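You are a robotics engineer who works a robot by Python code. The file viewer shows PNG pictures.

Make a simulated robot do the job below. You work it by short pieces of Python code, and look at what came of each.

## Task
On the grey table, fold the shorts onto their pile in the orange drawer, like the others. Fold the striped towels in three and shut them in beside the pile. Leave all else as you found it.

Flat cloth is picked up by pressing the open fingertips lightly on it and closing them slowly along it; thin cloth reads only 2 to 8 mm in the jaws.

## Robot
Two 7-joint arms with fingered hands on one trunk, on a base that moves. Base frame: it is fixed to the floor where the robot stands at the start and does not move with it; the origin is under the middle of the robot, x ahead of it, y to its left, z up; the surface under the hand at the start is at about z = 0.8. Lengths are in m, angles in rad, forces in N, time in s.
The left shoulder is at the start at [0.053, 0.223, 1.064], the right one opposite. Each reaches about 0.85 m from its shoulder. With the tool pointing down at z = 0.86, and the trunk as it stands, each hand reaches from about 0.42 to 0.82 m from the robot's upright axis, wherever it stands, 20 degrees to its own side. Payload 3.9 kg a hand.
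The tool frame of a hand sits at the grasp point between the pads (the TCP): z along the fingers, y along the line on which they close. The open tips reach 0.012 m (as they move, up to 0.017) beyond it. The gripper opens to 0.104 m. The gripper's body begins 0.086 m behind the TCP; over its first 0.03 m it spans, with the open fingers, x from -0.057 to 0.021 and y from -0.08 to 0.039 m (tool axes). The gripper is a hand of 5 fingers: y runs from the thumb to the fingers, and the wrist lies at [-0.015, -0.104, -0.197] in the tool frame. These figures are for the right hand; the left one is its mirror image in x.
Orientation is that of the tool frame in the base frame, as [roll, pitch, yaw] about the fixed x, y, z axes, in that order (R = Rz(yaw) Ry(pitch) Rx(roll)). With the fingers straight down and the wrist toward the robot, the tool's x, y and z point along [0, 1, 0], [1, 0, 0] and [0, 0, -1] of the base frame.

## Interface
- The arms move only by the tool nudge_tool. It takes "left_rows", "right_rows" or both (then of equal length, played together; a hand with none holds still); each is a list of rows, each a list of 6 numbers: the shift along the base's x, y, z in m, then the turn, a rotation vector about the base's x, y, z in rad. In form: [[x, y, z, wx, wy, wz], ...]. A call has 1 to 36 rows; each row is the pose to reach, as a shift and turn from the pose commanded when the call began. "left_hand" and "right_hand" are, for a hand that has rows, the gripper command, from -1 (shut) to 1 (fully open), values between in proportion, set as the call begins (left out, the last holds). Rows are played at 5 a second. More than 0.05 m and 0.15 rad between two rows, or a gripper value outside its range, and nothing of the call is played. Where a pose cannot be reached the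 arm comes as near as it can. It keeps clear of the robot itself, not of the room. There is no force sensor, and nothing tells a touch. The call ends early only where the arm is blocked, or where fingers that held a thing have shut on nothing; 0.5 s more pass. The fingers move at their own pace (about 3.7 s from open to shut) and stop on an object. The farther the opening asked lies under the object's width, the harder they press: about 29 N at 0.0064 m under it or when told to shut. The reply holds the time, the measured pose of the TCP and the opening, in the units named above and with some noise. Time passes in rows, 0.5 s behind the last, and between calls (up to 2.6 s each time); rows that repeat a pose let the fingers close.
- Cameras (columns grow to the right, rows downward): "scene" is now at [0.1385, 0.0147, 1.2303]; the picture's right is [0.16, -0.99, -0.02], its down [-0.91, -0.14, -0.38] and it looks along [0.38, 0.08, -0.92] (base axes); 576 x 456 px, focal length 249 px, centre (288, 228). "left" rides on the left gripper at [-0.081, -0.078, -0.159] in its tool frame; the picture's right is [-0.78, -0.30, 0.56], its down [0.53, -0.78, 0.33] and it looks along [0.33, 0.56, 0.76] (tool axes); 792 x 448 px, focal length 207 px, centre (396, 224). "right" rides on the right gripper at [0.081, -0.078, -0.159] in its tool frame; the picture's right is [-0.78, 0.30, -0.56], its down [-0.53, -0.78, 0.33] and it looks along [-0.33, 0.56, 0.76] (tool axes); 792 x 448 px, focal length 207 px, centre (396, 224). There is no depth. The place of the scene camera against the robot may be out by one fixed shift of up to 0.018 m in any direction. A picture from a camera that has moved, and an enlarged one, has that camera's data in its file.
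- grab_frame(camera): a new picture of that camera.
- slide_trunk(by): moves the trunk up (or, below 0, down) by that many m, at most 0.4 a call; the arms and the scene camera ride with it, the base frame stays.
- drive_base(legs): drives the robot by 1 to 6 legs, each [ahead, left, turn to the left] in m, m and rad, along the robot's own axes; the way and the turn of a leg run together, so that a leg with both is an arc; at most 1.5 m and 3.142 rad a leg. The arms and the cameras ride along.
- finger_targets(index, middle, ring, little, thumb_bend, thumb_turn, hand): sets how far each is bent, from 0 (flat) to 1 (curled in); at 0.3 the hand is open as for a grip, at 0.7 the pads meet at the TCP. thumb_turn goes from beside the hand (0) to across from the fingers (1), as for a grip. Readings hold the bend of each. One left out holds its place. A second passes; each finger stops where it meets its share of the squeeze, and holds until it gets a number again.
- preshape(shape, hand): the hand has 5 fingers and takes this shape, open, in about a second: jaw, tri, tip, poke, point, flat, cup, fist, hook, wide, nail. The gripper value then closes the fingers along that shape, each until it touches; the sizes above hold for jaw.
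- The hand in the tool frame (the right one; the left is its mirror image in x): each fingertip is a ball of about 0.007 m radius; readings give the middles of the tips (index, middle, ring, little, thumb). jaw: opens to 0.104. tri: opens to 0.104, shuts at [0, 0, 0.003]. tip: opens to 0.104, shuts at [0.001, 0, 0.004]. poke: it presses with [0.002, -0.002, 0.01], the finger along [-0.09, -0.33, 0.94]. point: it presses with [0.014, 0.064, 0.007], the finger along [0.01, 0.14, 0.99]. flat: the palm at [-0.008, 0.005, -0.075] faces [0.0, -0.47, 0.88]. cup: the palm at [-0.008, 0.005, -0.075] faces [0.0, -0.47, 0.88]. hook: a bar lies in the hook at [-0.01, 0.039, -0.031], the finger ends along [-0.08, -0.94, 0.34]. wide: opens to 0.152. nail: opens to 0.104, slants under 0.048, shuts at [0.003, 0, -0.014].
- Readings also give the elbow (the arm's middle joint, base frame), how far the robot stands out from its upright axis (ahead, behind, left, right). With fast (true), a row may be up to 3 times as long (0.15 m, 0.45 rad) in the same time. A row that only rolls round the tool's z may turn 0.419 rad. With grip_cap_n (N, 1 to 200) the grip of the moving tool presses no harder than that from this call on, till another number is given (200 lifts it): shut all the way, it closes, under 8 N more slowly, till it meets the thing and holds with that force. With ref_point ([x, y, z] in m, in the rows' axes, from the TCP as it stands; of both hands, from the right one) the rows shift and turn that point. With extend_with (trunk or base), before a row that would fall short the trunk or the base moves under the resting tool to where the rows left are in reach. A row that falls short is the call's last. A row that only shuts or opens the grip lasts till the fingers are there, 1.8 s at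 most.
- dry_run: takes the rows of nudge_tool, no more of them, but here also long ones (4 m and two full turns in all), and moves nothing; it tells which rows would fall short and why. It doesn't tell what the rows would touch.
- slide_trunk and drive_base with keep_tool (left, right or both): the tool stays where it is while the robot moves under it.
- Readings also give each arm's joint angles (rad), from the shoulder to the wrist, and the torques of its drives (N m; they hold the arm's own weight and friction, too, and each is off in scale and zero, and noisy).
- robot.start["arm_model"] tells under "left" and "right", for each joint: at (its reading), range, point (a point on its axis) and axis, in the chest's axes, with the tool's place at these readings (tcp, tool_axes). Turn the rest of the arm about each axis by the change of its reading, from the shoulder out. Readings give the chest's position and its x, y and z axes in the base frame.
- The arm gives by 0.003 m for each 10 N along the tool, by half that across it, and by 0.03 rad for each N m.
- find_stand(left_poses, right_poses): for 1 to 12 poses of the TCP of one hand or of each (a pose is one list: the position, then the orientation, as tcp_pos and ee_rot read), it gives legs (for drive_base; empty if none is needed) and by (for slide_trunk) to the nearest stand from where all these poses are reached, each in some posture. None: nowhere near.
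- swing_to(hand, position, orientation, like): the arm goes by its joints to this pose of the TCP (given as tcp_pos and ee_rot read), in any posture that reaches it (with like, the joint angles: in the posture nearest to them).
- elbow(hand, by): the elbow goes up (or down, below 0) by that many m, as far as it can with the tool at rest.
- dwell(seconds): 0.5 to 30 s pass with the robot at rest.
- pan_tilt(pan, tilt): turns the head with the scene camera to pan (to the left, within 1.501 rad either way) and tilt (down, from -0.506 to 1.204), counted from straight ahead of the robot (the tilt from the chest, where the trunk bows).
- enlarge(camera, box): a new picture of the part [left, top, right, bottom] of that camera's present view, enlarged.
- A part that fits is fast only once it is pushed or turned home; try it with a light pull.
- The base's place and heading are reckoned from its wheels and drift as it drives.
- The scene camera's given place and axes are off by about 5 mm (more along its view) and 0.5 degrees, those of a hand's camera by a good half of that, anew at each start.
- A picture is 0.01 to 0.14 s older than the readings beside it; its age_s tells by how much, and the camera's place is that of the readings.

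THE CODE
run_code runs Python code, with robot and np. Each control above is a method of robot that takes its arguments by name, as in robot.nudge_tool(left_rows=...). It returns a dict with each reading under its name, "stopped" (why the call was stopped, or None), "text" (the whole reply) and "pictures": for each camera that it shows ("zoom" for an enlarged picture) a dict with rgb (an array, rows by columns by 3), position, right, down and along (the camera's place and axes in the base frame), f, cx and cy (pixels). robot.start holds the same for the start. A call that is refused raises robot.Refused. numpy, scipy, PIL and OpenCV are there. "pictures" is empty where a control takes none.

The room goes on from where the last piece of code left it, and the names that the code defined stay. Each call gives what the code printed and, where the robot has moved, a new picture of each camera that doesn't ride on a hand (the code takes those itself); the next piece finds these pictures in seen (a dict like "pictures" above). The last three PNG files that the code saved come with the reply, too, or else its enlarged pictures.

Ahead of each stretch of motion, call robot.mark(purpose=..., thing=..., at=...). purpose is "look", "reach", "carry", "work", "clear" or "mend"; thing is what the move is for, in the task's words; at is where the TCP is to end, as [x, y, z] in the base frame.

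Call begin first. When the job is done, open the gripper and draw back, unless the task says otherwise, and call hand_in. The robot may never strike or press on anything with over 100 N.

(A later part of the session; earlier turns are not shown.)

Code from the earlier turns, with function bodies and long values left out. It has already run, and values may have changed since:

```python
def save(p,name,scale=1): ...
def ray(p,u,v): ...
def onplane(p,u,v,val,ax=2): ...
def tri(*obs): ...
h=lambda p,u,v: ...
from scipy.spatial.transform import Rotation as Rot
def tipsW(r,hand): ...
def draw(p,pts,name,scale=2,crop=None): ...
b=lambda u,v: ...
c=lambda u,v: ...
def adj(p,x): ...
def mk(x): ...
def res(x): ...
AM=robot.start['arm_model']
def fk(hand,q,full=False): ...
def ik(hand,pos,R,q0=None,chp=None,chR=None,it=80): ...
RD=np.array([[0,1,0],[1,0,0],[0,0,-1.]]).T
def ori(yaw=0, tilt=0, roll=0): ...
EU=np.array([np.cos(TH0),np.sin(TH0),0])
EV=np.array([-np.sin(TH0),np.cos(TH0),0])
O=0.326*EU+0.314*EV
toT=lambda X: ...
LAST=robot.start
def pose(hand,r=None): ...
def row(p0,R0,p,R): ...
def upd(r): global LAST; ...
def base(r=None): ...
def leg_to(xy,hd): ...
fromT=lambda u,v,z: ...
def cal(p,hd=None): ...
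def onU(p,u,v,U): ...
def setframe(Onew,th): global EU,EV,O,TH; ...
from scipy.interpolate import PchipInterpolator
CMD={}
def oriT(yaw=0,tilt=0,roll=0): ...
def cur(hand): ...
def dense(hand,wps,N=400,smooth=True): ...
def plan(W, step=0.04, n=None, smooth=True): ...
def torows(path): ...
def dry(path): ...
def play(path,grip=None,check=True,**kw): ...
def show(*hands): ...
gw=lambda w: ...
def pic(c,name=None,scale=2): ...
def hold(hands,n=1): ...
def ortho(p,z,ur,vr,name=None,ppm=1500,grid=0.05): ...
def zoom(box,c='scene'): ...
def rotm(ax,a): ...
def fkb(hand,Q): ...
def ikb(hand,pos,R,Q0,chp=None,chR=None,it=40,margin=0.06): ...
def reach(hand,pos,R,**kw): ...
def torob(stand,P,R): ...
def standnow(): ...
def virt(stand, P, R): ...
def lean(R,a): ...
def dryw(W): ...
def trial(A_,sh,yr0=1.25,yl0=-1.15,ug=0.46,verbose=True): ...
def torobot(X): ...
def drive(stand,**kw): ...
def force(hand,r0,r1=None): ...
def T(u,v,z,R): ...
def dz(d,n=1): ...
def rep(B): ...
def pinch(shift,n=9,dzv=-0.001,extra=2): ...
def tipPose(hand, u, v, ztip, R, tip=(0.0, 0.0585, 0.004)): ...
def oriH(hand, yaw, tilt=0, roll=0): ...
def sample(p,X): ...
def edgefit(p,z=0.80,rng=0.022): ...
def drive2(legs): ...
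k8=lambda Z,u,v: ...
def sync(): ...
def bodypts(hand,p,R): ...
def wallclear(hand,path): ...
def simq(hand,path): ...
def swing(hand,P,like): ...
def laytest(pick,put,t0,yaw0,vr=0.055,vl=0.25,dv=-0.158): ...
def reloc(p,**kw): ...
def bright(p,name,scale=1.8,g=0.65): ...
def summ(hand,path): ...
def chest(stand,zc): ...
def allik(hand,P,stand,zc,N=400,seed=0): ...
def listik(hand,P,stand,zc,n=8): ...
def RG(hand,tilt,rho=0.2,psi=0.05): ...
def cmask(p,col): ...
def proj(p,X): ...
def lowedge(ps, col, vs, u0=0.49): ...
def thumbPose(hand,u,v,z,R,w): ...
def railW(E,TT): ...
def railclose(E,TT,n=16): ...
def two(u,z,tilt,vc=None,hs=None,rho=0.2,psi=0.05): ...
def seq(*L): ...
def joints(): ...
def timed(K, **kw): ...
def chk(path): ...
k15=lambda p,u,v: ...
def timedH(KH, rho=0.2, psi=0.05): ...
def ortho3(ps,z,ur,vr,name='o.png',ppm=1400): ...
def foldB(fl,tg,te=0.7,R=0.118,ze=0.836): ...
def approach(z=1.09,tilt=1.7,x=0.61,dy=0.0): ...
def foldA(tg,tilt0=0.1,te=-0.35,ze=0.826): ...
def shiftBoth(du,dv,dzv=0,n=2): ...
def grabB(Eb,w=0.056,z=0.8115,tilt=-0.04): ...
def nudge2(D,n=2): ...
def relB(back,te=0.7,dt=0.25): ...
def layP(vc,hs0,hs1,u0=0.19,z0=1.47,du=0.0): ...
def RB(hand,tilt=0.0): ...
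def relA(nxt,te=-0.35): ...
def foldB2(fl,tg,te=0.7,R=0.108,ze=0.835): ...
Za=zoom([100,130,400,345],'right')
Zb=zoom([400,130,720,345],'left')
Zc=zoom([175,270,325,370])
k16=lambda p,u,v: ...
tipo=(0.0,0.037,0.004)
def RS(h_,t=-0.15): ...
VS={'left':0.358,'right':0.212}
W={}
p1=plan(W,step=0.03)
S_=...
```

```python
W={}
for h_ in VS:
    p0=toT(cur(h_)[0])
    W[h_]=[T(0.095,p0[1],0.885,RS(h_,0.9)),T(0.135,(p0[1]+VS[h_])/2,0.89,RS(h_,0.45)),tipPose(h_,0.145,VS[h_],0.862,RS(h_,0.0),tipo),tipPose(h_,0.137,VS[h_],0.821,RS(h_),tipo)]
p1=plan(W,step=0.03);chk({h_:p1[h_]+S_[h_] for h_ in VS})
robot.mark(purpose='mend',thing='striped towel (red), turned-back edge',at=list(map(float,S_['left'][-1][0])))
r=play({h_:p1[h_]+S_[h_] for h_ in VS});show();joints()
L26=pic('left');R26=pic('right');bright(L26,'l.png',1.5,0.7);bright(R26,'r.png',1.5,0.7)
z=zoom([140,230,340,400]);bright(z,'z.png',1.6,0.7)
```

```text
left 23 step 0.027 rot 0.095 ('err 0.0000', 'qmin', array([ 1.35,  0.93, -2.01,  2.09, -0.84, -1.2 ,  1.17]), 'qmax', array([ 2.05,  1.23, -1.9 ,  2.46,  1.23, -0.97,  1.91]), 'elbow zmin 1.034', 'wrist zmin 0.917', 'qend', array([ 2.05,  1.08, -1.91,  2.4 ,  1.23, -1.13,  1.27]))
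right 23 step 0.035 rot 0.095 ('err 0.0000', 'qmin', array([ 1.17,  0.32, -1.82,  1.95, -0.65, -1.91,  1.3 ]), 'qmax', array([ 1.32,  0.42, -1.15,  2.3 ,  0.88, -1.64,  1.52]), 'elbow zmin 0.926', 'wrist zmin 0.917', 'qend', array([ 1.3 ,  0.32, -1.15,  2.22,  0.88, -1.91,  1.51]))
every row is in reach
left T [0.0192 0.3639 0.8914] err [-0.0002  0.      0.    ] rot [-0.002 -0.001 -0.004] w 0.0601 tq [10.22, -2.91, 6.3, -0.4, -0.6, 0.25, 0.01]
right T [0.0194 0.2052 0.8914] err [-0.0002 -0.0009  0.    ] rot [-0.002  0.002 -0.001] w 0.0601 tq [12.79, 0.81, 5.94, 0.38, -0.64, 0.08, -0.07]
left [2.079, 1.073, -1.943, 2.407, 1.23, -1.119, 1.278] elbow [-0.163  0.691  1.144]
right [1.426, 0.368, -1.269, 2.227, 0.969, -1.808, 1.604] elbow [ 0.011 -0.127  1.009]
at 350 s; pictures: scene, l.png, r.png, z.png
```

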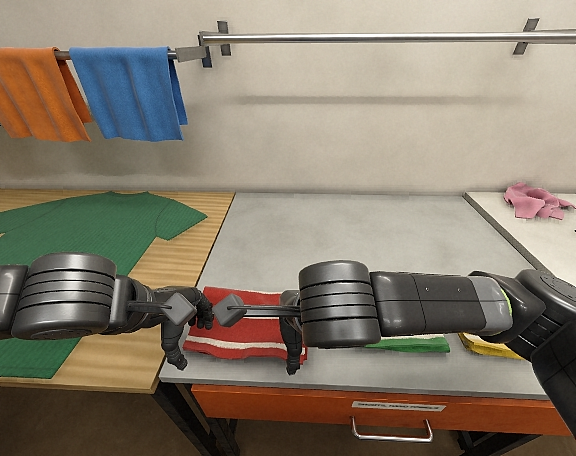

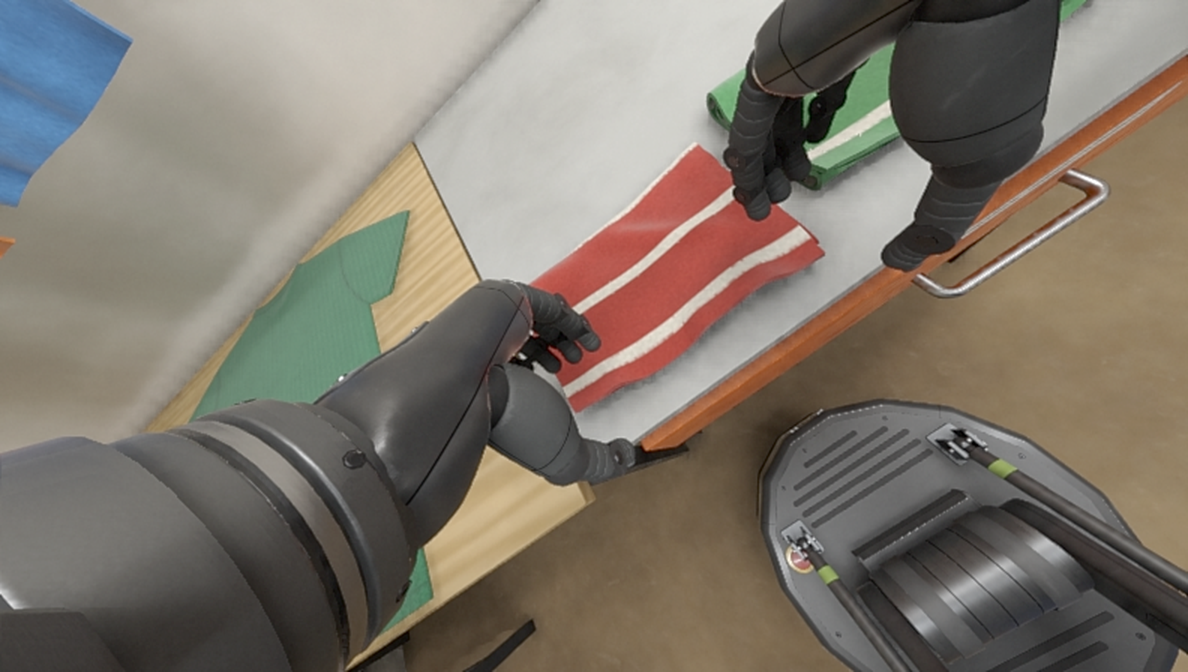

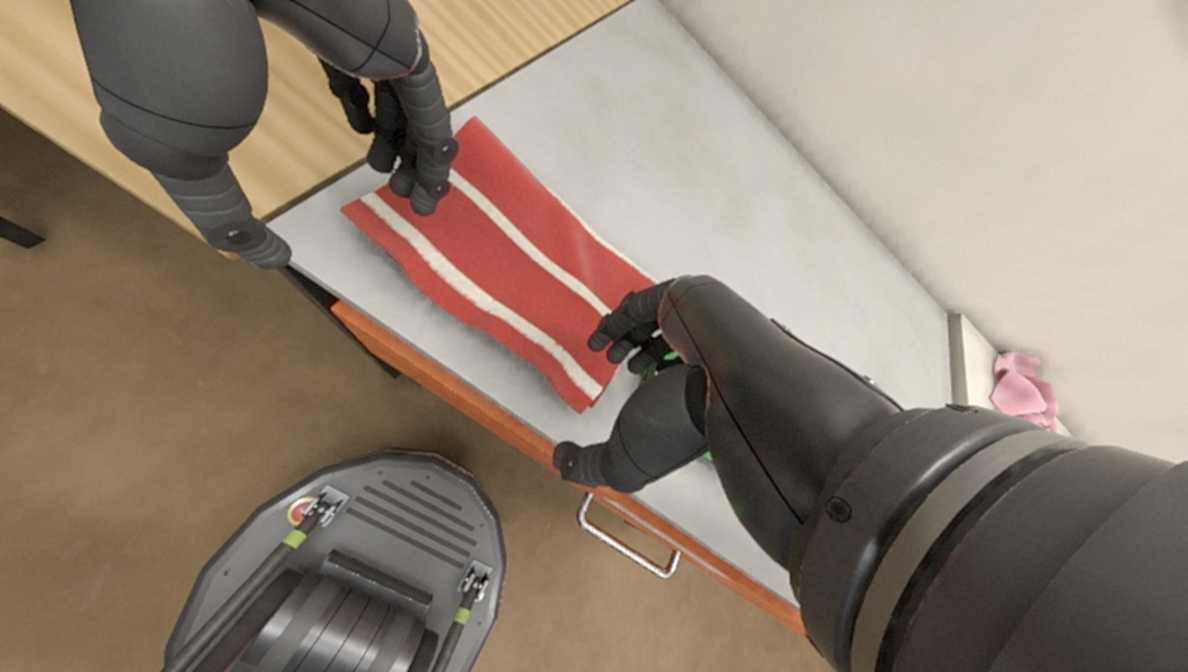

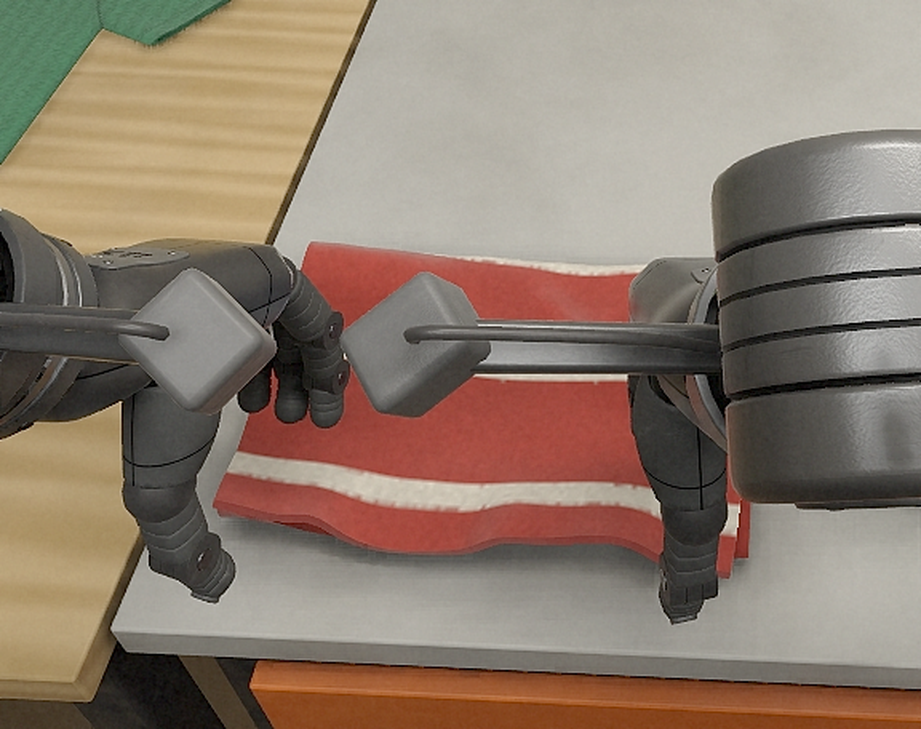

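```python
def pathfrom(P0,wps,hand='right',step=0.04):
    sv=dict(CMD);CMD[hand]=P0;out=plan({hand:wps},step=step)[hand];CMD.clear();CMD.update(sv);return out
def simS(hand,path,q,stand,zc=1.09,verbose=False):
    chp,chR=chest(stand,zc);q=np.array([q]);Q=[];E=[];Wd=[];er=[]
    for p_,R_ in path:
        q,e,P=ikb(hand,[p_],[R_],q,chp,chR,it=15,margin=0.02);Q.append(q[0].copy());E.append(toT(P[0,3]));er.append(e[0]);Wd.append(np.linalg.norm(P[0,5]-P[0,1]))
    Q=np.array(Q);E=np.array(E)
    print('  err %.4f'%max(er),'dist %.3f..%.3f'%(min(Wd),max(Wd)),'qmin',Q.min(0).round(2),'qmax',Q.max(0).round(2),'elbow z %.2f..%.2f umin %.2f'%(E[:,2].min(),E[:,2].max(),E[:,0].min()))
    return Q[-1]
def placeW(v=-0.26,uf=-0.305,zf=0.635,Lh=0.212):
    return [T(uf+0.03,v,zf+Lh+0.09,ori(0.1,-0.1,0.05)),T(uf-0.005,v,zf+Lh+0.01,ori(0,-0.2,0.05)),T(uf+0.07,v,zf+Lh-0.065,ori(0,-0.2,0.05)),T(uf+0.145,v,zf+0.075,ori(0,-0.2,0.05)),T(uf+Lh-0.008,v,zf+0.02,ori(0,-0.1,0.05))]
st=(-0.49,0.33,0);q=LAST['right_joint angles']
P0=T(st[0]+0.368,st[1]+0.01,0.891,ori(0.11,-0.15,0.1))
print('to handle');Wp=[T(-0.12,0.15,0.82,ori(0.1,0.6,0.05)),T(-0.11,0.015,0.68,ori(0,1.25)),T(-0.036,0.015,0.671,ori(0,1.25))];pa=pathfrom(P0,Wp);q=simS('right',pa,q,st)
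print('pull');pa=pathfrom(pa[-1],[T(-0.365,0.015,0.671,ori(0,1.25))]);q=simS('right',pa,q,st)
print('leave');pa=pathfrom(pa[-1],[T(-0.405,0.0,0.675,ori(0.05,1.25)),T(-0.40,-0.06,0.76,ori(0.3,1.1)),T(-0.36,-0.06,0.85,ori(0.6,0.9)),T(-0.15,0.12,0.92,ori(1.0,0.4)),T(0.11,0.385,0.86,ori(1.45,0,0.03)),T(0.11,0.385,0.815,ori(1.45,0,0.03))]);q=simS('right',pa,q,st);print(q.round(2))
print('lift');pa=pathfrom(pa[-1],[T(0.11,0.33,0.93,ori(1.45,0,0.03)),T(0.09,0.22,1.05,ori(1.35,0.1,0.03)),T(-0.1,-0.05,1.05,ori(0.7,0.1,0.03))]);q=simS('right',pa,q,st);print(q.round(2))
print('place');pa=pathfrom(pa[-1],placeW());q=simS('right',pa,q,st);print(q.round(2))
for st,e in (((-0.47,0.22,0),(0.147,0.113)),((-0.47,0.0,0),(0.135,-0.178))):
    print('pick',st);pb=pathfrom(T(st[0]+0.4,st[1]-0.4,0.9,ori(0.2,0.3,0.05)),[T(*e,0.87,ori(1.45,0,0.03)),T(*e,0.815,ori(1.45,0,0.03))]);q2=simS('right',pb,q,st);print(q2.round(2))
    print('place');pb=pathfrom(pb[-1],[T(e[0],e[1]-0.06,0.93,ori(1.45,0,0.03)),T(e[0]-0.03,e[1]-0.14,1.05,ori(1.35,0.1,0.03)),T(-0.1,-0.22,1.05,ori(0.7,0.1,0.03))]+placeW(zf=0.655));q2=simS('right',pb,q2,st)
```

```text
to handle
  err 0.0498 dist 0.240..0.500 qmin [ 0.54  0.45 -1.82  1.44 -1.52 -1.81  1.56] qmax [ 1.42  1.23 -1.32  2.49  0.85 -1.31  2.6 ] elbow z 0.89..1.01 umin -0.38
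pull
  err 0.0000 dist 0.463..0.488 qmin [-0.34  0.93 -1.88  1.51 -2.03 -1.99  2.46] qmax [ 0.59  0.99 -1.33  1.62 -1.48 -1.66  2.57] elbow z 0.89..0.89 umin -0.54
leave
  err 0.1527 dist 0.240..0.499 qmin [-1.13  0.91 -1.24  1.45 -2.17 -1.99  2.32] qmax [-0.08  2.55  1.11  2.49 -0.77  0.52  2.98] elbow z 0.91..1.33 umin -0.57
[-1.13  2.55  1.    1.68 -0.82  0.45  2.32]
lift
  err 0.1337 dist 0.393..0.543 qmin [-1.13  1.54  1.06  1.2  -1.15  0.53  2.34] qmax [-0.79  2.55  1.5   1.93 -0.83  1.36  2.86] elbow z 1.09..1.17 umin -0.44
[-0.79  1.54  1.44  1.93 -1.15  1.36  2.86]
place
  err 0.0000 dist 0.398..0.520 qmin [-0.84  0.8   0.13  1.33 -1.78  0.83  2.73] qmax [-0.12  1.45  1.57  1.91 -1.17  1.71  2.84] elbow z 0.94..1.07 umin -0.62
[-0.12  1.1   0.13  1.33 -1.74  0.83  2.76]
pick (-0.47, 0.22, 0)
  err 0.0000 dist 0.314..0.585 qmin [ 0.29  0.17 -0.43  0.9  -2.22  1.63  2.04] qmax [ 1.25  0.54  0.54  2.23 -2.04  1.71  2.98] elbow z 0.82..0.96 umin -0.36
[ 1.18  0.17 -0.43  0.9  -2.06  1.63  2.04]
place
  err 0.0118 dist 0.288..0.583 qmin [-1.13  0.2  -0.41  0.92 -2.29  1.27  2.06] qmax [ 1.51  1.16  1.79  2.32 -1.27  1.99  2.98] elbow z 0.83..1.05 umin -0.66
pick (-0.47, 0.0, 0)
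  err 0.0000 dist 0.322..0.576 qmin [ 0.28  0.32 -0.42  0.97 -2.12  1.6   1.99] qmax [ 1.2   0.61  0.52  2.2  -1.95  1.75  2.98] elbow z 0.82..0.95 umin -0.37
[ 1.14  0.32 -0.42  0.97 -1.97  1.68  1.99]
place
  err 0.1551 dist 0.240..0.593 qmin [-1.13  0.02 -0.44  0.83 -2.84  1.02  2.01] qmax [ 1.58  0.79  1.76  2.49 -1.06  1.99  2.98] elbow z 0.76..1.07 umin -0.67
at 350 s; pictures: none, as the robot has not moved
```

```python
def listik2(hand,P,stand,zc=1.09,n=5,sg=-1,zmin=0.75):
    Q,E,W=allik(hand,P,stand,zc)
    m=(Q[:,5]*sg>0)&(E[:,2]>zmin);Qs=Q[m];Es=E[m]
    if not len(Qs): print('none');return
    print('wrist',W[0].round(3));o=np.argsort(Qs[:,2]);o=o[np.unique(np.round(np.linspace(0,len(o)-1,n)).astype(int))]
    for i in o: print('  ',Qs[i].round(2),'elbow',Es[i].round(2))
st=(-0.49,0.33,0)
print('pick red');listik2('right',T(0.11,0.385,0.815,ori(1.5,0,0.03)),st)
for st in ((-0.49,0.33,0),(-0.47,0.22,0),(-0.58,0.05,0),(-0.58,0.15,0)):
    print(st)
    for P in placeW()[1::3]: listik2('right',P,st,n=4)
```

```text
pick red
wrist [0.123 0.279 1.012]
   [ 1.8  -0.01 -2.23  0.77  2.8  -0.89 -1.19] elbow [-0.12  0.12  1.11]
   [ 1.59  0.08 -1.63  0.77  2.08 -1.05 -0.96] elbow [-0.12  0.1   1.05]
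   [ 1.4   0.04 -1.12  0.77  1.57 -1.25 -0.91] elbow [-0.13  0.11  1.  ]
   [ 1.26 -0.08 -0.63  0.77  1.09 -1.45 -0.96] elbow [-0.14  0.14  0.96]
   [ 1.18 -0.34  0.06  0.77  0.4  -1.65 -1.17] elbow [-0.17  0.21  0.95]
(-0.49, 0.33, 0)
wrist [-0.373 -0.286  1.07 ]
   [ 2.64  2.38 -1.79  1.91  1.31 -1.83 -0.44] elbow [-0.57 -0.13  0.9 ]
   [ 0.64  2.34 -1.39  1.91  2.77 -0.53 -1.09] elbow [-0.55 -0.14  1.27]
   [-0.36  0.73  1.34  1.91  1.23 -1.95 -0.48] elbow [-0.55 -0.13  0.88]
   [ 2.42  0.57  1.76  1.91 -1.73 -1.21 -2.39] elbow [-0.24 -0.09  1.26]
wrist [-0.185 -0.285  0.861]
   [ 1.8   1.44 -2.51  1.34  2.42 -0.29 -0.74] elbow [-0.39 -0.22  1.07]
   [ 0.63  1.48 -1.17  1.34  2.04 -0.4  -0.49] elbow [-0.42 -0.22  1.05]
   [-1.03  1.89  0.06  1.34 -2.79 -0.25 -1.57] elbow [-0.34 -0.21  1.11]
   [ 1.69  0.51  2.38  1.34 -1.18 -1.04 -2.12] elbow [-0.17 -0.07  1.07]
(-0.47, 0.22, 0)
wrist [-0.373 -0.286  1.07 ]
   [ 2.11  2.51 -1.71  2.33  1.53 -1.45 -0.15] elbow [-0.65 -0.22  0.98]
   [ 1.    2.48 -1.48  2.33  1.99 -0.53 -0.36] elbow [-0.61 -0.22  1.24]
   [-0.51  0.56  1.37  2.33  1.36 -1.91 -0.21] elbow [-0.58 -0.2   0.87]
   [ 2.47  0.4   1.76  2.33 -1.63 -1.16 -2.66] elbow [-0.21 -0.15  1.29]
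wrist [-0.185 -0.285  0.861]
   [ 1.85  1.53 -2.51  1.76  0.98 -0.29  0.69] elbow [-0.4  -0.33  1.07]
   [ 0.6   1.54 -1.22  1.76  1.02 -0.33  0.61] elbow [-0.41 -0.33  1.06]
   [-0.9   1.69  0.17  1.76  0.84 -0.22  0.9 ] elbow [-0.38 -0.33  1.09]
   [ 1.73  0.22  2.38  1.76 -0.9  -1.14 -2.33] elbow [-0.11 -0.09  1.08]
(-0.58, 0.05, 0)
Traceback (most recent call last):
  File "code150", line 12, in <module>
    for P in placeW()[1::3]: listik2('right',P,st,n=4)
                             ~~~~~~~^^^^^^^^^^^^^^^^^^
  File "code150", line 4, in listik2
    m=(Q[:,5]*sg>0)&(E[:,2]>zmin);Qs=Q[m];Es=E[m]
                     ~^^^^^
IndexError: too many indices for array: array is 1-dimensional, but 2 were indexed
at 350 s; pictures: none, as the robot has not moved
```

```python
robot.mark(purpose='reach',thing='orange drawer handle',at=list(map(float,fromT(-0.036,0.015,0.671))))
r=drive((-0.49,0.33,0));r=upd(robot.pan_tilt(pan=-0.25,tilt=0.9))
S30=pic('scene','s.png');reloc(S30);show();joints()
```

```text
leg [-0.138  0.154 -0.043] stand [-0.4874  0.3345 -0.0035]
front n 4 du 0.0035 slope -0.0048 left 18 -0.0036 right 9 -0.0147
stand [-0.4892  0.343  -0.0083]
left T [-0.115   0.5046  0.8917] err [ 0.0005 -0.001  -0.0002] rot [ 0.001  0.002 -0.   ] w 0.0601 tq [9.68, -2.76, 5.94, -0.33, -0.66, 0.31, 0.03]
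right T [-0.1223  0.3464  0.8919] err [ 0.0005 -0.001  -0.0002] rot [0.    0.001 0.   ] w 0.0601 tq [13.01, 0.84, 6.0, 0.45, -0.66, 0.04, -0.02]
left [2.079, 1.073, -1.943, 2.409, 1.23, -1.119, 1.279] elbow [-0.282  0.84   1.144]
right [1.426, 0.367, -1.267, 2.229, 0.969, -1.812, 1.604] elbow [-0.146  0.015  1.009]
at 353 s; pictures: scene, s.png
```

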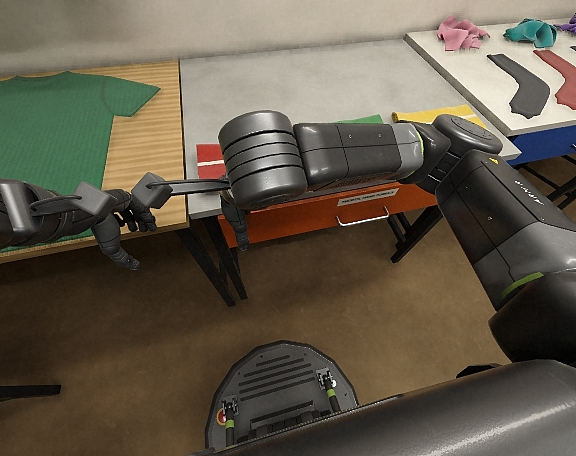

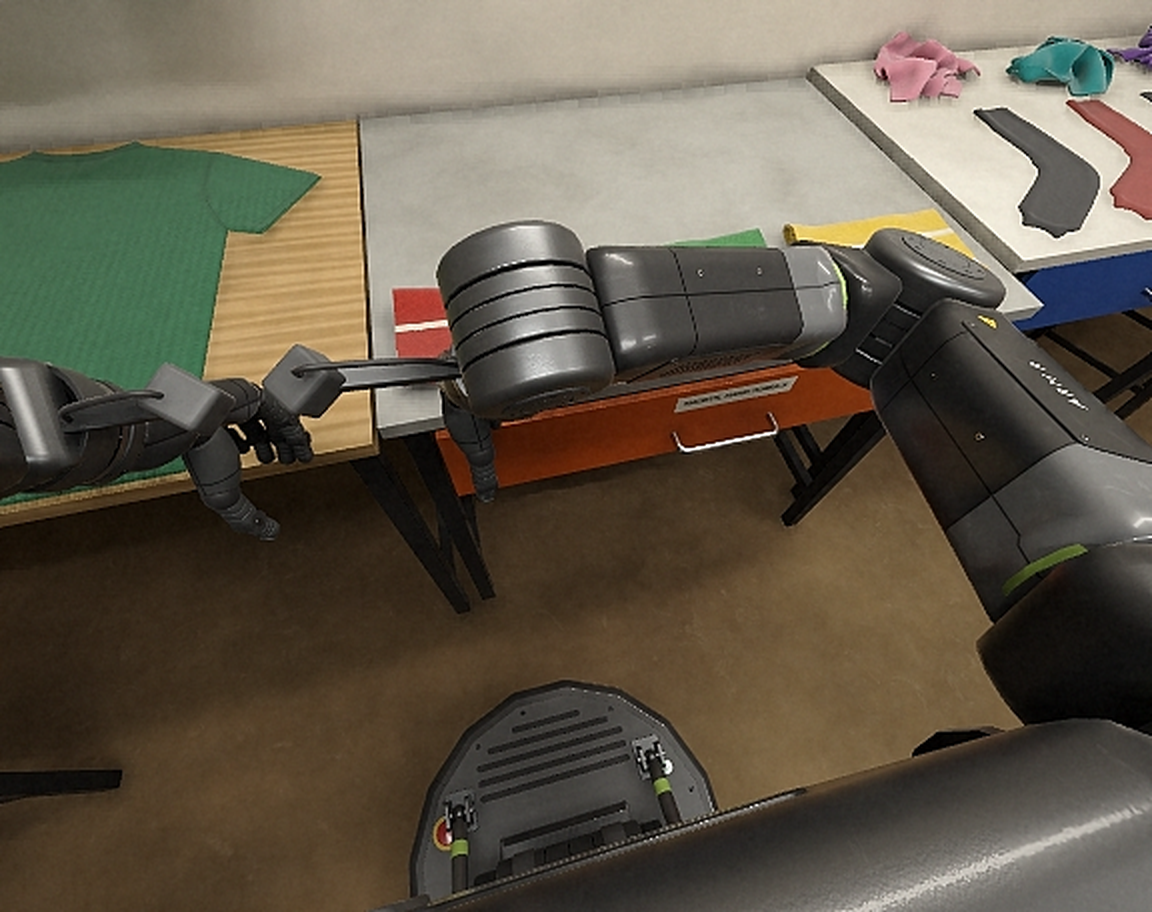

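```python
Wh=[T(-0.11,0.24,0.775,ori(0.1,0.1,0.05)),T(-0.115,0.09,0.695,ori(0.05,0.75)),T(-0.10,0.015,0.671,ori(0,1.22))]
ph=plan({'right':Wh});chk(ph)
pg=pathfrom(ph['right'][-1],[T(-0.036,0.015,0.671,ori(0,1.22)),T(-0.358,0.015,0.671,ori(0,1.15))])
chk({'right':ph['right']+pg})
Wl=[T(-0.40,0.005,0.675,ori(0.0,1.15)),T(-0.40,-0.06,0.76,ori(0.25,1.15)),T(-0.36,-0.10,0.835,ori(0.35,1.15)),T(-0.17,-0.06,0.865,ori(0.35,0.9)),T(-0.04,0.08,0.90,ori(0.4,0.3)),T(0.07,0.28,0.90,ori(1.0,0.05,0.03)),T(0.11,0.385,0.87,ori(1.5,0,0.03))]
pl_=pathfrom(pg[-1],Wl);chk({'right':ph['right']+pg+pl_})
for a in simq('right',ph['right']+pg+pl_)[len(ph['right'])+len(pg)-1::2]:print(a[0].round(2),a[2].round(2),round(a[3],4))
```

```text
right 13 step 0.043 rot 0.126 ('err 0.0000', 'qmin', array([ 0.59,  0.46, -1.87,  1.56, -1.48, -1.75,  1.56]), 'qmax', array([ 1.36,  1.13, -1.35,  2.42,  0.82, -1.28,  2.57]), 'elbow zmin 0.903', 'wrist zmin 0.641', 'qend', array([ 0.59,  0.97, -1.84,  1.56, -1.48, -1.69,  2.57]))
every row is in reach
right 34 step 0.047 rot 0.126 ('err 0.0000', 'qmin', array([-0.19,  0.46, -1.95,  1.46, -1.89, -1.99,  1.56]), 'qmax', array([ 1.36,  1.13, -1.35,  2.42,  0.82, -1.28,  2.62]), 'elbow zmin 0.900', 'wrist zmin 0.641', 'qend', array([-0.19,  1.02, -1.55,  1.62, -1.89, -1.99,  2.48]))
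every row is in reach
right 60 step 0.047 rot 0.126 ('err 0.1367', 'qmin', array([-1.13,  0.46, -1.95,  1.46, -2.16, -1.99,  1.56]), 'qmax', array([1.36, 2.55, 1.13, 2.42, 0.82, 0.61, 2.98]), 'elbow zmin 0.900', 'wrist zmin 0.641', 'qend', array([-1.13,  2.55,  1.1 ,  1.63, -0.81,  0.58,  2.3 ]))
right hand would fall short: row 24, 25, 26, 27, 33, 34, 35, 36 (row 24: joint 1, 6 at its end (1 is at the shoulder); short by 0.058 m and 0.07 rad; another posture of the arm reaches the last pose; with extend_with the robot looks for a place from which the rows are in reach)
[-0.51 -0.15  0.91] [-0.19  1.02 -1.55  1.62 -1.89 -1.99  2.48] 0.0
[-0.54 -0.17  0.94] [-0.47  1.09 -1.31  1.58 -2.05 -1.99  2.58] 0.0
[-0.52 -0.2   1.03] [-0.95  1.35 -0.84  1.69 -2.16 -1.99  2.75] 0.0
[-0.47 -0.21  1.06] [-1.13  1.52 -0.61  1.75 -2.09 -1.99  2.83] 0.0473
[-0.4  -0.21  1.14] [-0.54  1.84 -1.25  1.98 -1.95 -1.99  2.85] 0.0
[-0.37 -0.19  1.18] [-0.47  2.01 -1.08  2.12 -1.75 -1.71  2.93] 0.0
[-0.38 -0.17  1.23] [-0.27  2.13 -0.95  2.24 -1.57 -1.3   2.98] 0.0041
[-0.41 -0.17  1.25] [-0.    2.14 -0.68  2.35 -1.22 -0.64  2.87] 0.0
[-0.33 -0.1   1.3 ] [-0.3   2.43 -0.14  2.32 -0.6  -0.44  2.71] 0.0
[-0.28 -0.07  1.3 ] [-0.49  2.55  0.17  2.13 -0.54 -0.2   2.72] 0.0
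[-0.23 -0.06  1.25] [-0.75  2.55  0.56  1.85 -0.92  0.16  2.98] 0.0069
[-0.18 -0.06  1.17] [-1.13  2.55  1.13  1.6  -1.17  0.61  2.98] 0.0111
[-0.18 -0.06  1.16] [-1.13  2.55  1.12  1.61 -0.96  0.58  2.61] 0.0751
[-0.18 -0.06  1.16] [-1.13  2.55  1.1   1.63 -0.81  0.58  2.3 ] 0.1367
at 353 s; pictures: scene
```

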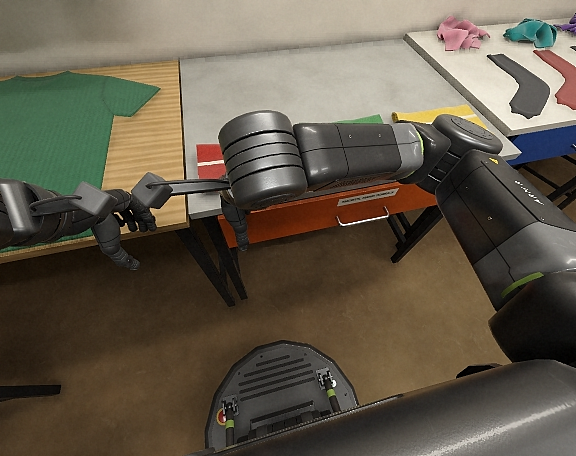

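```python
import time
def oriV(yaw,tilt,roll):
    return Rot.from_euler('z',yaw[...,None].reshape(-1,1)).as_matrix()@Rot.from_euler('x',roll.reshape(-1,1)).as_matrix()@Rot.from_euler('y',-tilt.reshape(-1,1)).as_matrix()@RD
BP=np.array([[-0.015,-0.104,-0.197,0.065],[0.081,-0.078,-0.159,0.03],[0,-0.04,0.003,0.01],[0,-0.05,-0.07,0.025],[-0.018,-0.055,-0.13,0.04],[0,0.04,0.003,0.01],[-0.043,0.04,-0.015,0.01],[-0.02,0.045,-0.05,0.015]])
def boxd(X,lo,hi): return np.linalg.norm(np.maximum(0,np.maximum(np.array(lo)-X,X-np.array(hi))),axis=-1)
def evalK(K,q0,stand=None,n=30,D=0.335,hand='right'):
    # K: (N,m,6) keys u,v,z,yaw,tilt,roll
    N,m,_=K.shape;t=np.linspace(0,m-1,n+1);X=PchipInterpolator(np.arange(m),K,axis=1)(t)
    chp,chR=(np.array(LAST['chest position']),np.array(LAST['chest axes']).T) if stand is None else chest(stand,1.09)
    Rz=Rot.from_euler('z',TH).as_matrix();Q=np.tile(q0,(N,1));err=np.zeros(N);L=np.zeros(N);cl=np.full(N,9.);lim=np.full(N,9.);mx=np.zeros(N);rg=np.array(AM[hand]['range'])
    for i in range(1,n+1):
        R=oriV(X[:,i,3],X[:,i,4],X[:,i,5]);pos=O+X[:,i,:1]*EU+X[:,i,1:2]*EV+X[:,i,2:3]*np.array([0,0,1.])
        Qn,e,P=ikb(hand,pos,Rz@R,Q,chp,chR,it=6,margin=0.02);d=np.abs(Qn-Q);L+=np.linalg.norm(d*[2,2,1.5,1.5,1,1,1],axis=1);mx=np.maximum(mx,d.max(1));Q=Qn;err=np.maximum(err,e)
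        if i>3: lim=np.minimum(lim,np.minimum(Q-rg[:,0],rg[:,1]-Q).min(1))
        B=X[:,i,None,:3]+np.einsum('nij,kj->nki',R,BP[:,:3])
        c=np.minimum(boxd(B,[-D,-0.39,0.62],[0,0.39,0.775]),boxd(B,[0,-2,0.77],[0.7,2,0.83]))-BP[:,3]
        cl=np.minimum(cl,c.min(1))
    return err,L,cl,lim,mx,Q,X
qs=simq('right',ph['right']+pg+pathfrom(pg[-1],[T(-0.398,0.015,0.671,ori(0.1,1.0))]));q0=qs[-1][2];print(q0.round(2))
k0=np.array([-0.398,0.015,0.671,0.1,1.0,0]);k1=np.array([0.11,0.385,0.87,1.5,0,0.03])
mu=np.array([[-0.41,-0.04,0.80,0.6,0.8,0],[-0.28,-0.06,0.85,0.3,0.6,0],[-0.08,0.05,0.88,0.3,0.2,0],[0.06,0.27,0.89,0.9,0.05,0]]);sd=np.tile([0.03,0.06,0.03,0.4,0.3,0.3],(4,1));rs=np.random.RandomState(0);t0=time.time()
for it in range(14):
    M=mu+sd*rs.randn(160,4,6);M[0]=mu;K=np.concatenate([np.tile(k0,(160,1,1)),M,np.tile(k1,(160,1,1))],1)
    err,L,cl,lim,mx,Q,X=evalK(K,q0)
    cost=L+300*err+300*np.maximum(0,0.025-cl)+30*np.maximum(0,0.15-lim)+10*(Q[:,5]>0)+5*np.maximum(0,mx-0.4)+3*np.linalg.norm(np.diff(X[...,:3],axis=1),axis=2).sum(1)
    o=np.argsort(cost)[:20];mu=M[o].mean(0);sd=0.5*sd+0.5*M[o].std(0);b=o[0]
print(time.time()-t0,cost[b],err[b],L[b],cl[b],lim[b],mx[b],Q[b].round(2));print(K[b].round(3));KB=K[b]
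```

```text
[-0.24  1.11 -1.62  1.67 -1.92 -1.92  2.49]
3.2972028255462646 13.89117207923518 2.9083725630355403e-07 10.60875001952199 0.026994588051092033 0.1427190199883217 0.34818860851031413 [ 1.43  0.03 -0.94  0.81  1.44 -1.4  -0.86]
[[-0.398  0.015  0.671  0.1    1.     0.   ]
 [-0.429 -0.022  0.821  0.695  0.754 -0.15 ]
 [-0.259 -0.05   0.865  0.253  1.1   -0.453]
 [-0.038 -0.011  0.862 -0.032  0.907 -0.553]
 [ 0.056  0.259  0.93   0.574  0.18  -0.274]
 [ 0.11   0.385  0.87   1.5    0.     0.03 ]]
at 353 s; pictures: none, as the robot has not moved
```

```python
def fromK(K,n=30):
    X=PchipInterpolator(np.arange(len(K)),K,axis=0)(np.linspace(0,len(K)-1,n+1));return [T(*x[:3],ori(*x[3:])) for x in X[1:]]
rel=pathfrom(pg[-1],[T(-0.398,0.015,0.671,ori(0.1,1.0))])
print(dry({'right':ph['right'][::2]+pg[::2]+rel+fromK(KB)}))
r=play(ph,{'right':gw(0.05)});show('right');joints()
S31=pic('scene','s.png');reloc(S31);R31=pic('right','r.png',1.5);show('right')
```

```text
every row is in reach
right T [-0.1008  0.0134  0.671 ] err [-0.001  -0.0014  0.    ] rot [-0.    -0.002 -0.   ] w 0.0491 tq [5.79, 9.49, 2.52, 1.9, -0.73, -1.01, 0.04]
left [2.082, 1.073, -1.941, 2.409, 1.234, -1.121, 1.278] elbow [-0.282  0.84   1.143]
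right [0.611, 0.972, -1.873, 1.56, -1.468, -1.712, 2.578] elbow [-0.361 -0.145  0.905]
front n 39 du 0.0000 slope -0.0000 left 19 0.0025 right 10 -0.009
stand [-0.4892  0.3433 -0.0083]
right T [-0.1008  0.0137  0.671 ] err [-0.001  -0.0014  0.    ] rot [-0.    -0.002 -0.   ] w 0.0491 tq [5.79, 9.49, 2.52, 1.9, -0.73, -1.01, 0.04]
at 357 s; pictures: scene, s.png, r.png
```

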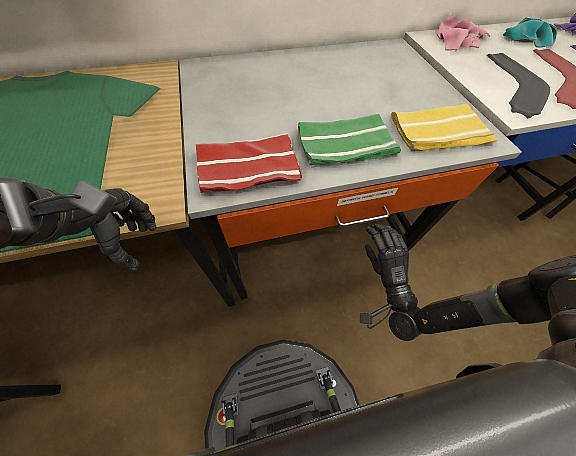

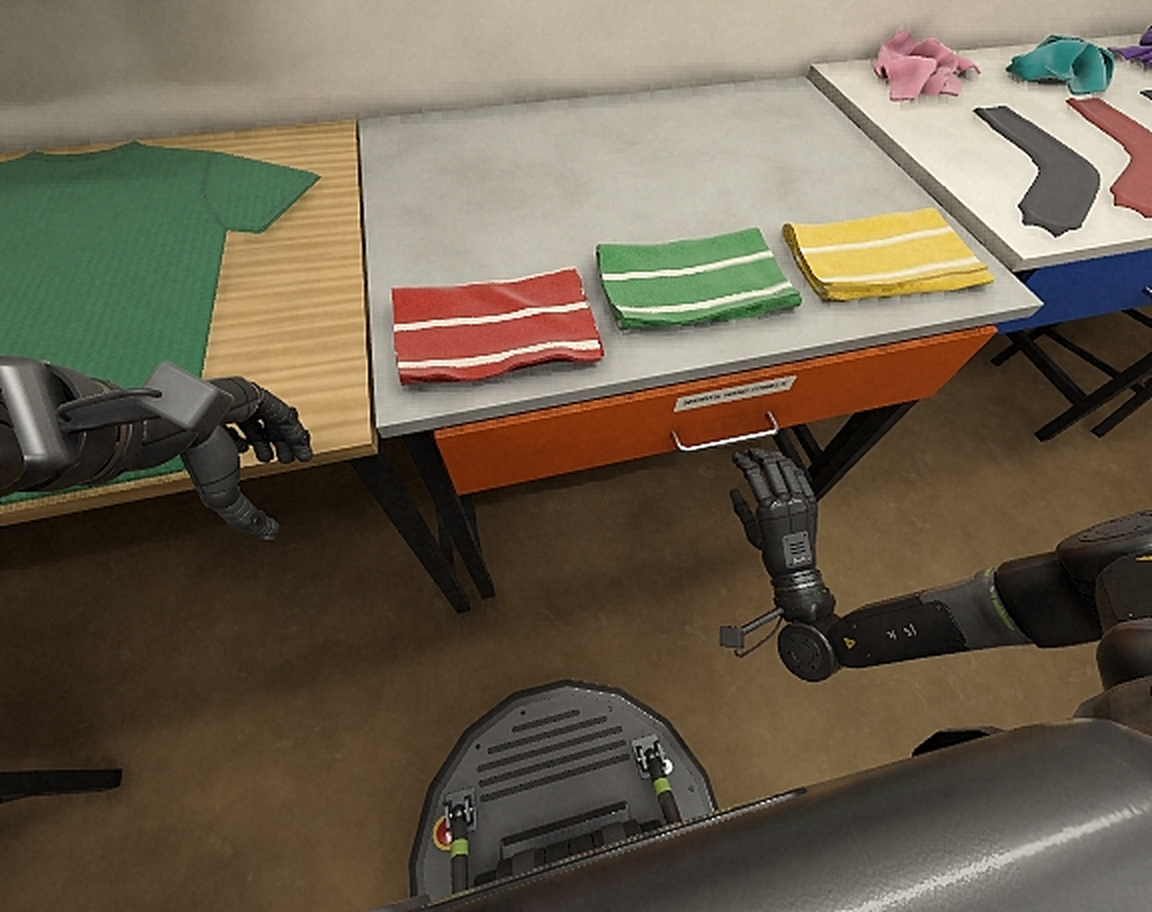

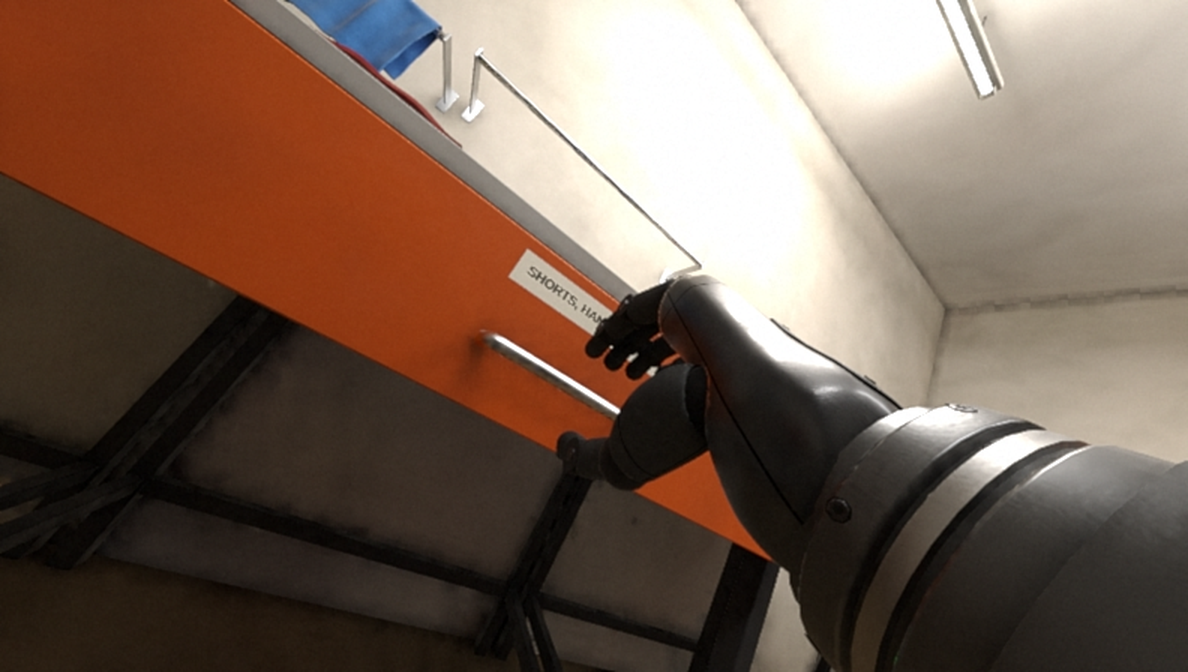

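```python
print(toT(onplane(S31,700/2,447/2,0.671)).round(4),toT(onplane(S31,760/2,434/2,0.671)).round(4))
print(toT(onU(R31,550/1.5,372/1.5,-0.043)).round(4),toT(onU(R31,610/1.5,410/1.5,-0.043)).round(4))
X,e=tri(h(S31,680,449),k15(R31,490,338));print(toT(X).round(4),e)
z=zoom([180,80,510,230]);ortho(z,0.815,(-0.02,0.28),(-0.46,0.46),'o.png',ppm=1600);ZT=z
```

```text
[-0.0388  0.0442  0.671 ] [-0.0382 -0.0496  0.671 ]
[-0.043   0.0256  0.675 ] [-0.043  -0.0363  0.6734]
[-0.0374  0.0758  0.6747] [0.0008, 0.0008]
at 357 s; pictures: o.png
```

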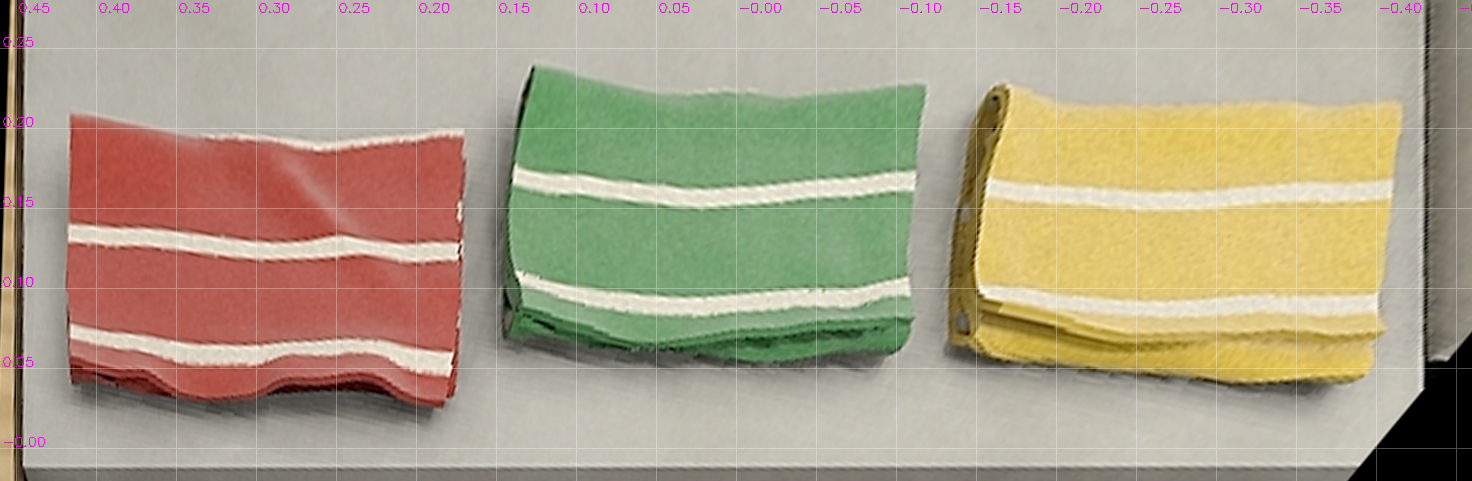

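```python
G=T(-0.034,0.015,0.673,ori(0,1.22))
r=play(plan({'right':[G]},step=0.025))
r=play({'right':[G]*8},{'right':-1},check=False);show('right');print(LAST['right_bend']);B0=LAST
if LAST['right_grip_width']>0.005:
    robot.mark(purpose='work',thing='orange drawer',at=list(map(float,fromT(-0.358,0.015,0.673))))
    s=0.5-0.5*np.cos(np.linspace(0,np.pi,15)[1:])
    path={'right':[T(-0.034-0.324*a,0.015,0.673,ori(0,1.22-0.07*a)) for a in s]}
    r=play(path);show('right');joints()
S32=pic('scene','s.png');R32=pic('right','r.png',1.2)
```

```text
right T [-0.0327  0.0144  0.6703] err [ 0.0012 -0.0008 -0.0027] rot [-0.015  0.002  0.005] w 0.0 tq [8.45, 8.75, 4.27, 2.41, -1.06, -2.0, 0.53]
[0.71, 0.72, 0.71, 0.7, 0.69, 1.0]
at 362 s; pictures: scene, s.png, r.png
```

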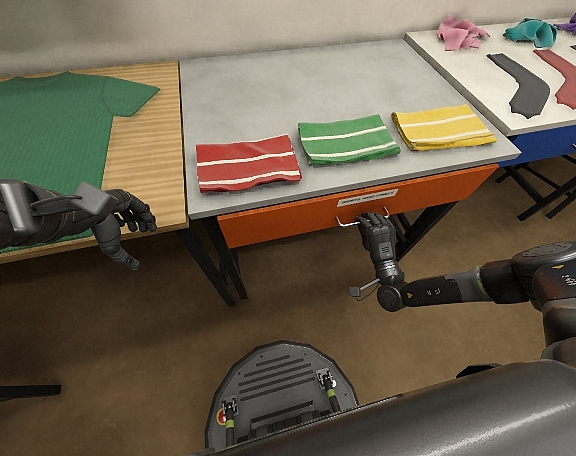

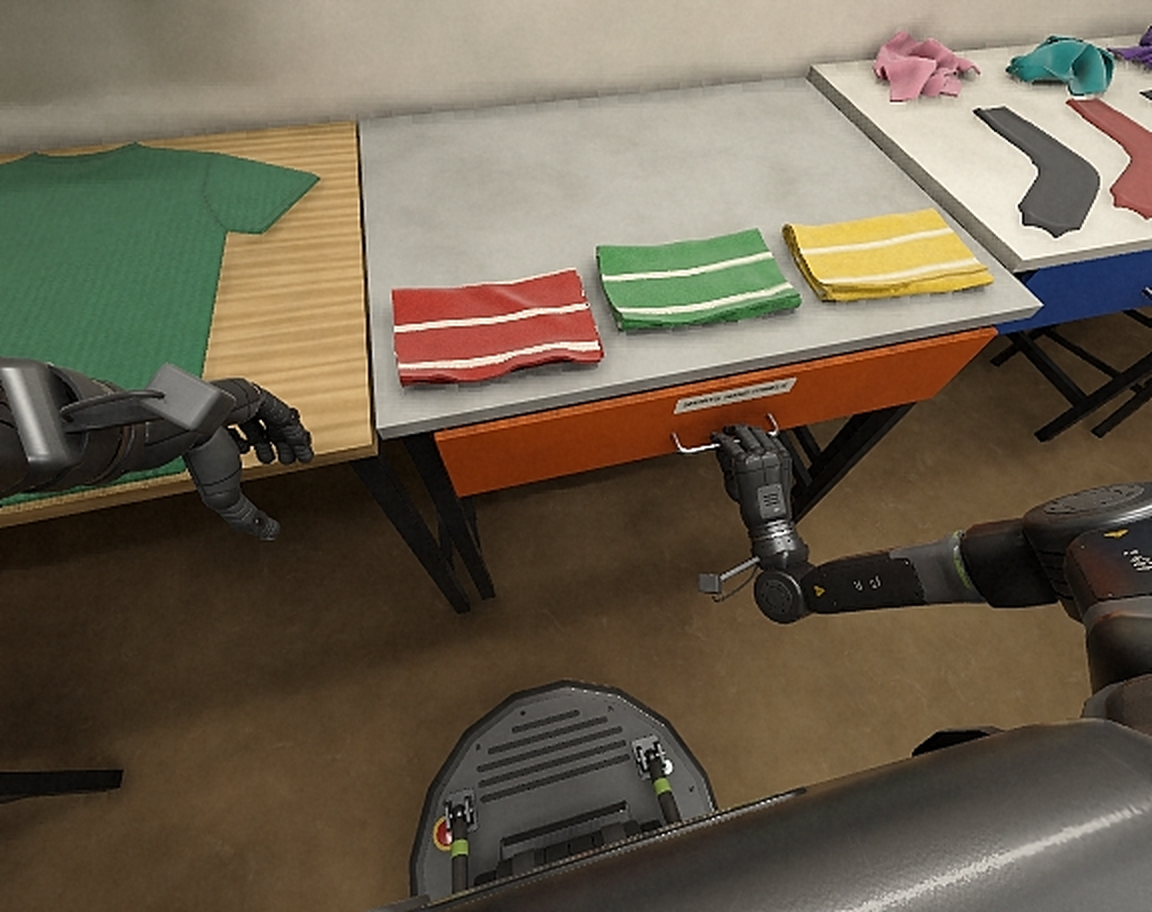

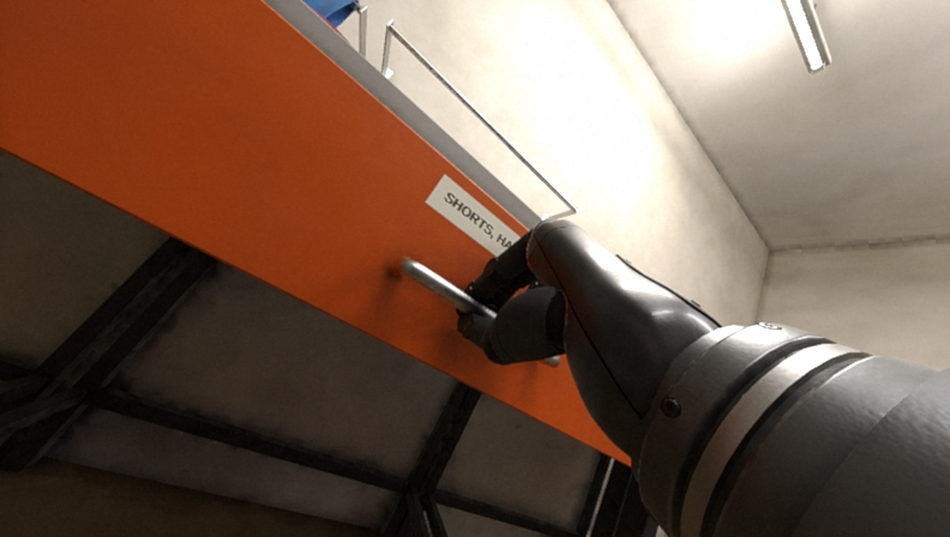

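```python
robot.mark(purpose='work',thing='orange drawer',at=list(map(float,fromT(-0.36,0.015,0.67))))
s=0.5-0.5*np.cos(np.linspace(0,np.pi,15)[1:])
path={'right':[T(-0.034-0.326*a,0.015,0.670,ori(0,1.22-0.07*a)) for a in s]}
r=play(path);show('right');joints();print(LAST['right_bend'])
S32=pic('scene','s.png');R32=pic('right','r.png',1.2)
```

```text
right T [-0.36    0.0142  0.6695] err [-0.0001 -0.0008 -0.0005] rot [-0.011 -0.004  0.006] w 0.0 tq [-5.08, 8.09, -1.01, 3.21, -1.06, -1.32, 0.37]
left [2.077, 1.073, -1.944, 2.407, 1.229, -1.117, 1.278] elbow [-0.283  0.84   1.144]
right [-0.34, 1.009, -1.34, 1.602, -1.965, -1.909, 2.512] elbow [-0.53  -0.151  0.914]
[0.71, 0.72, 0.71, 0.7, 0.7, 1.0]
at 365 s; pictures: scene, s.png, r.png
```

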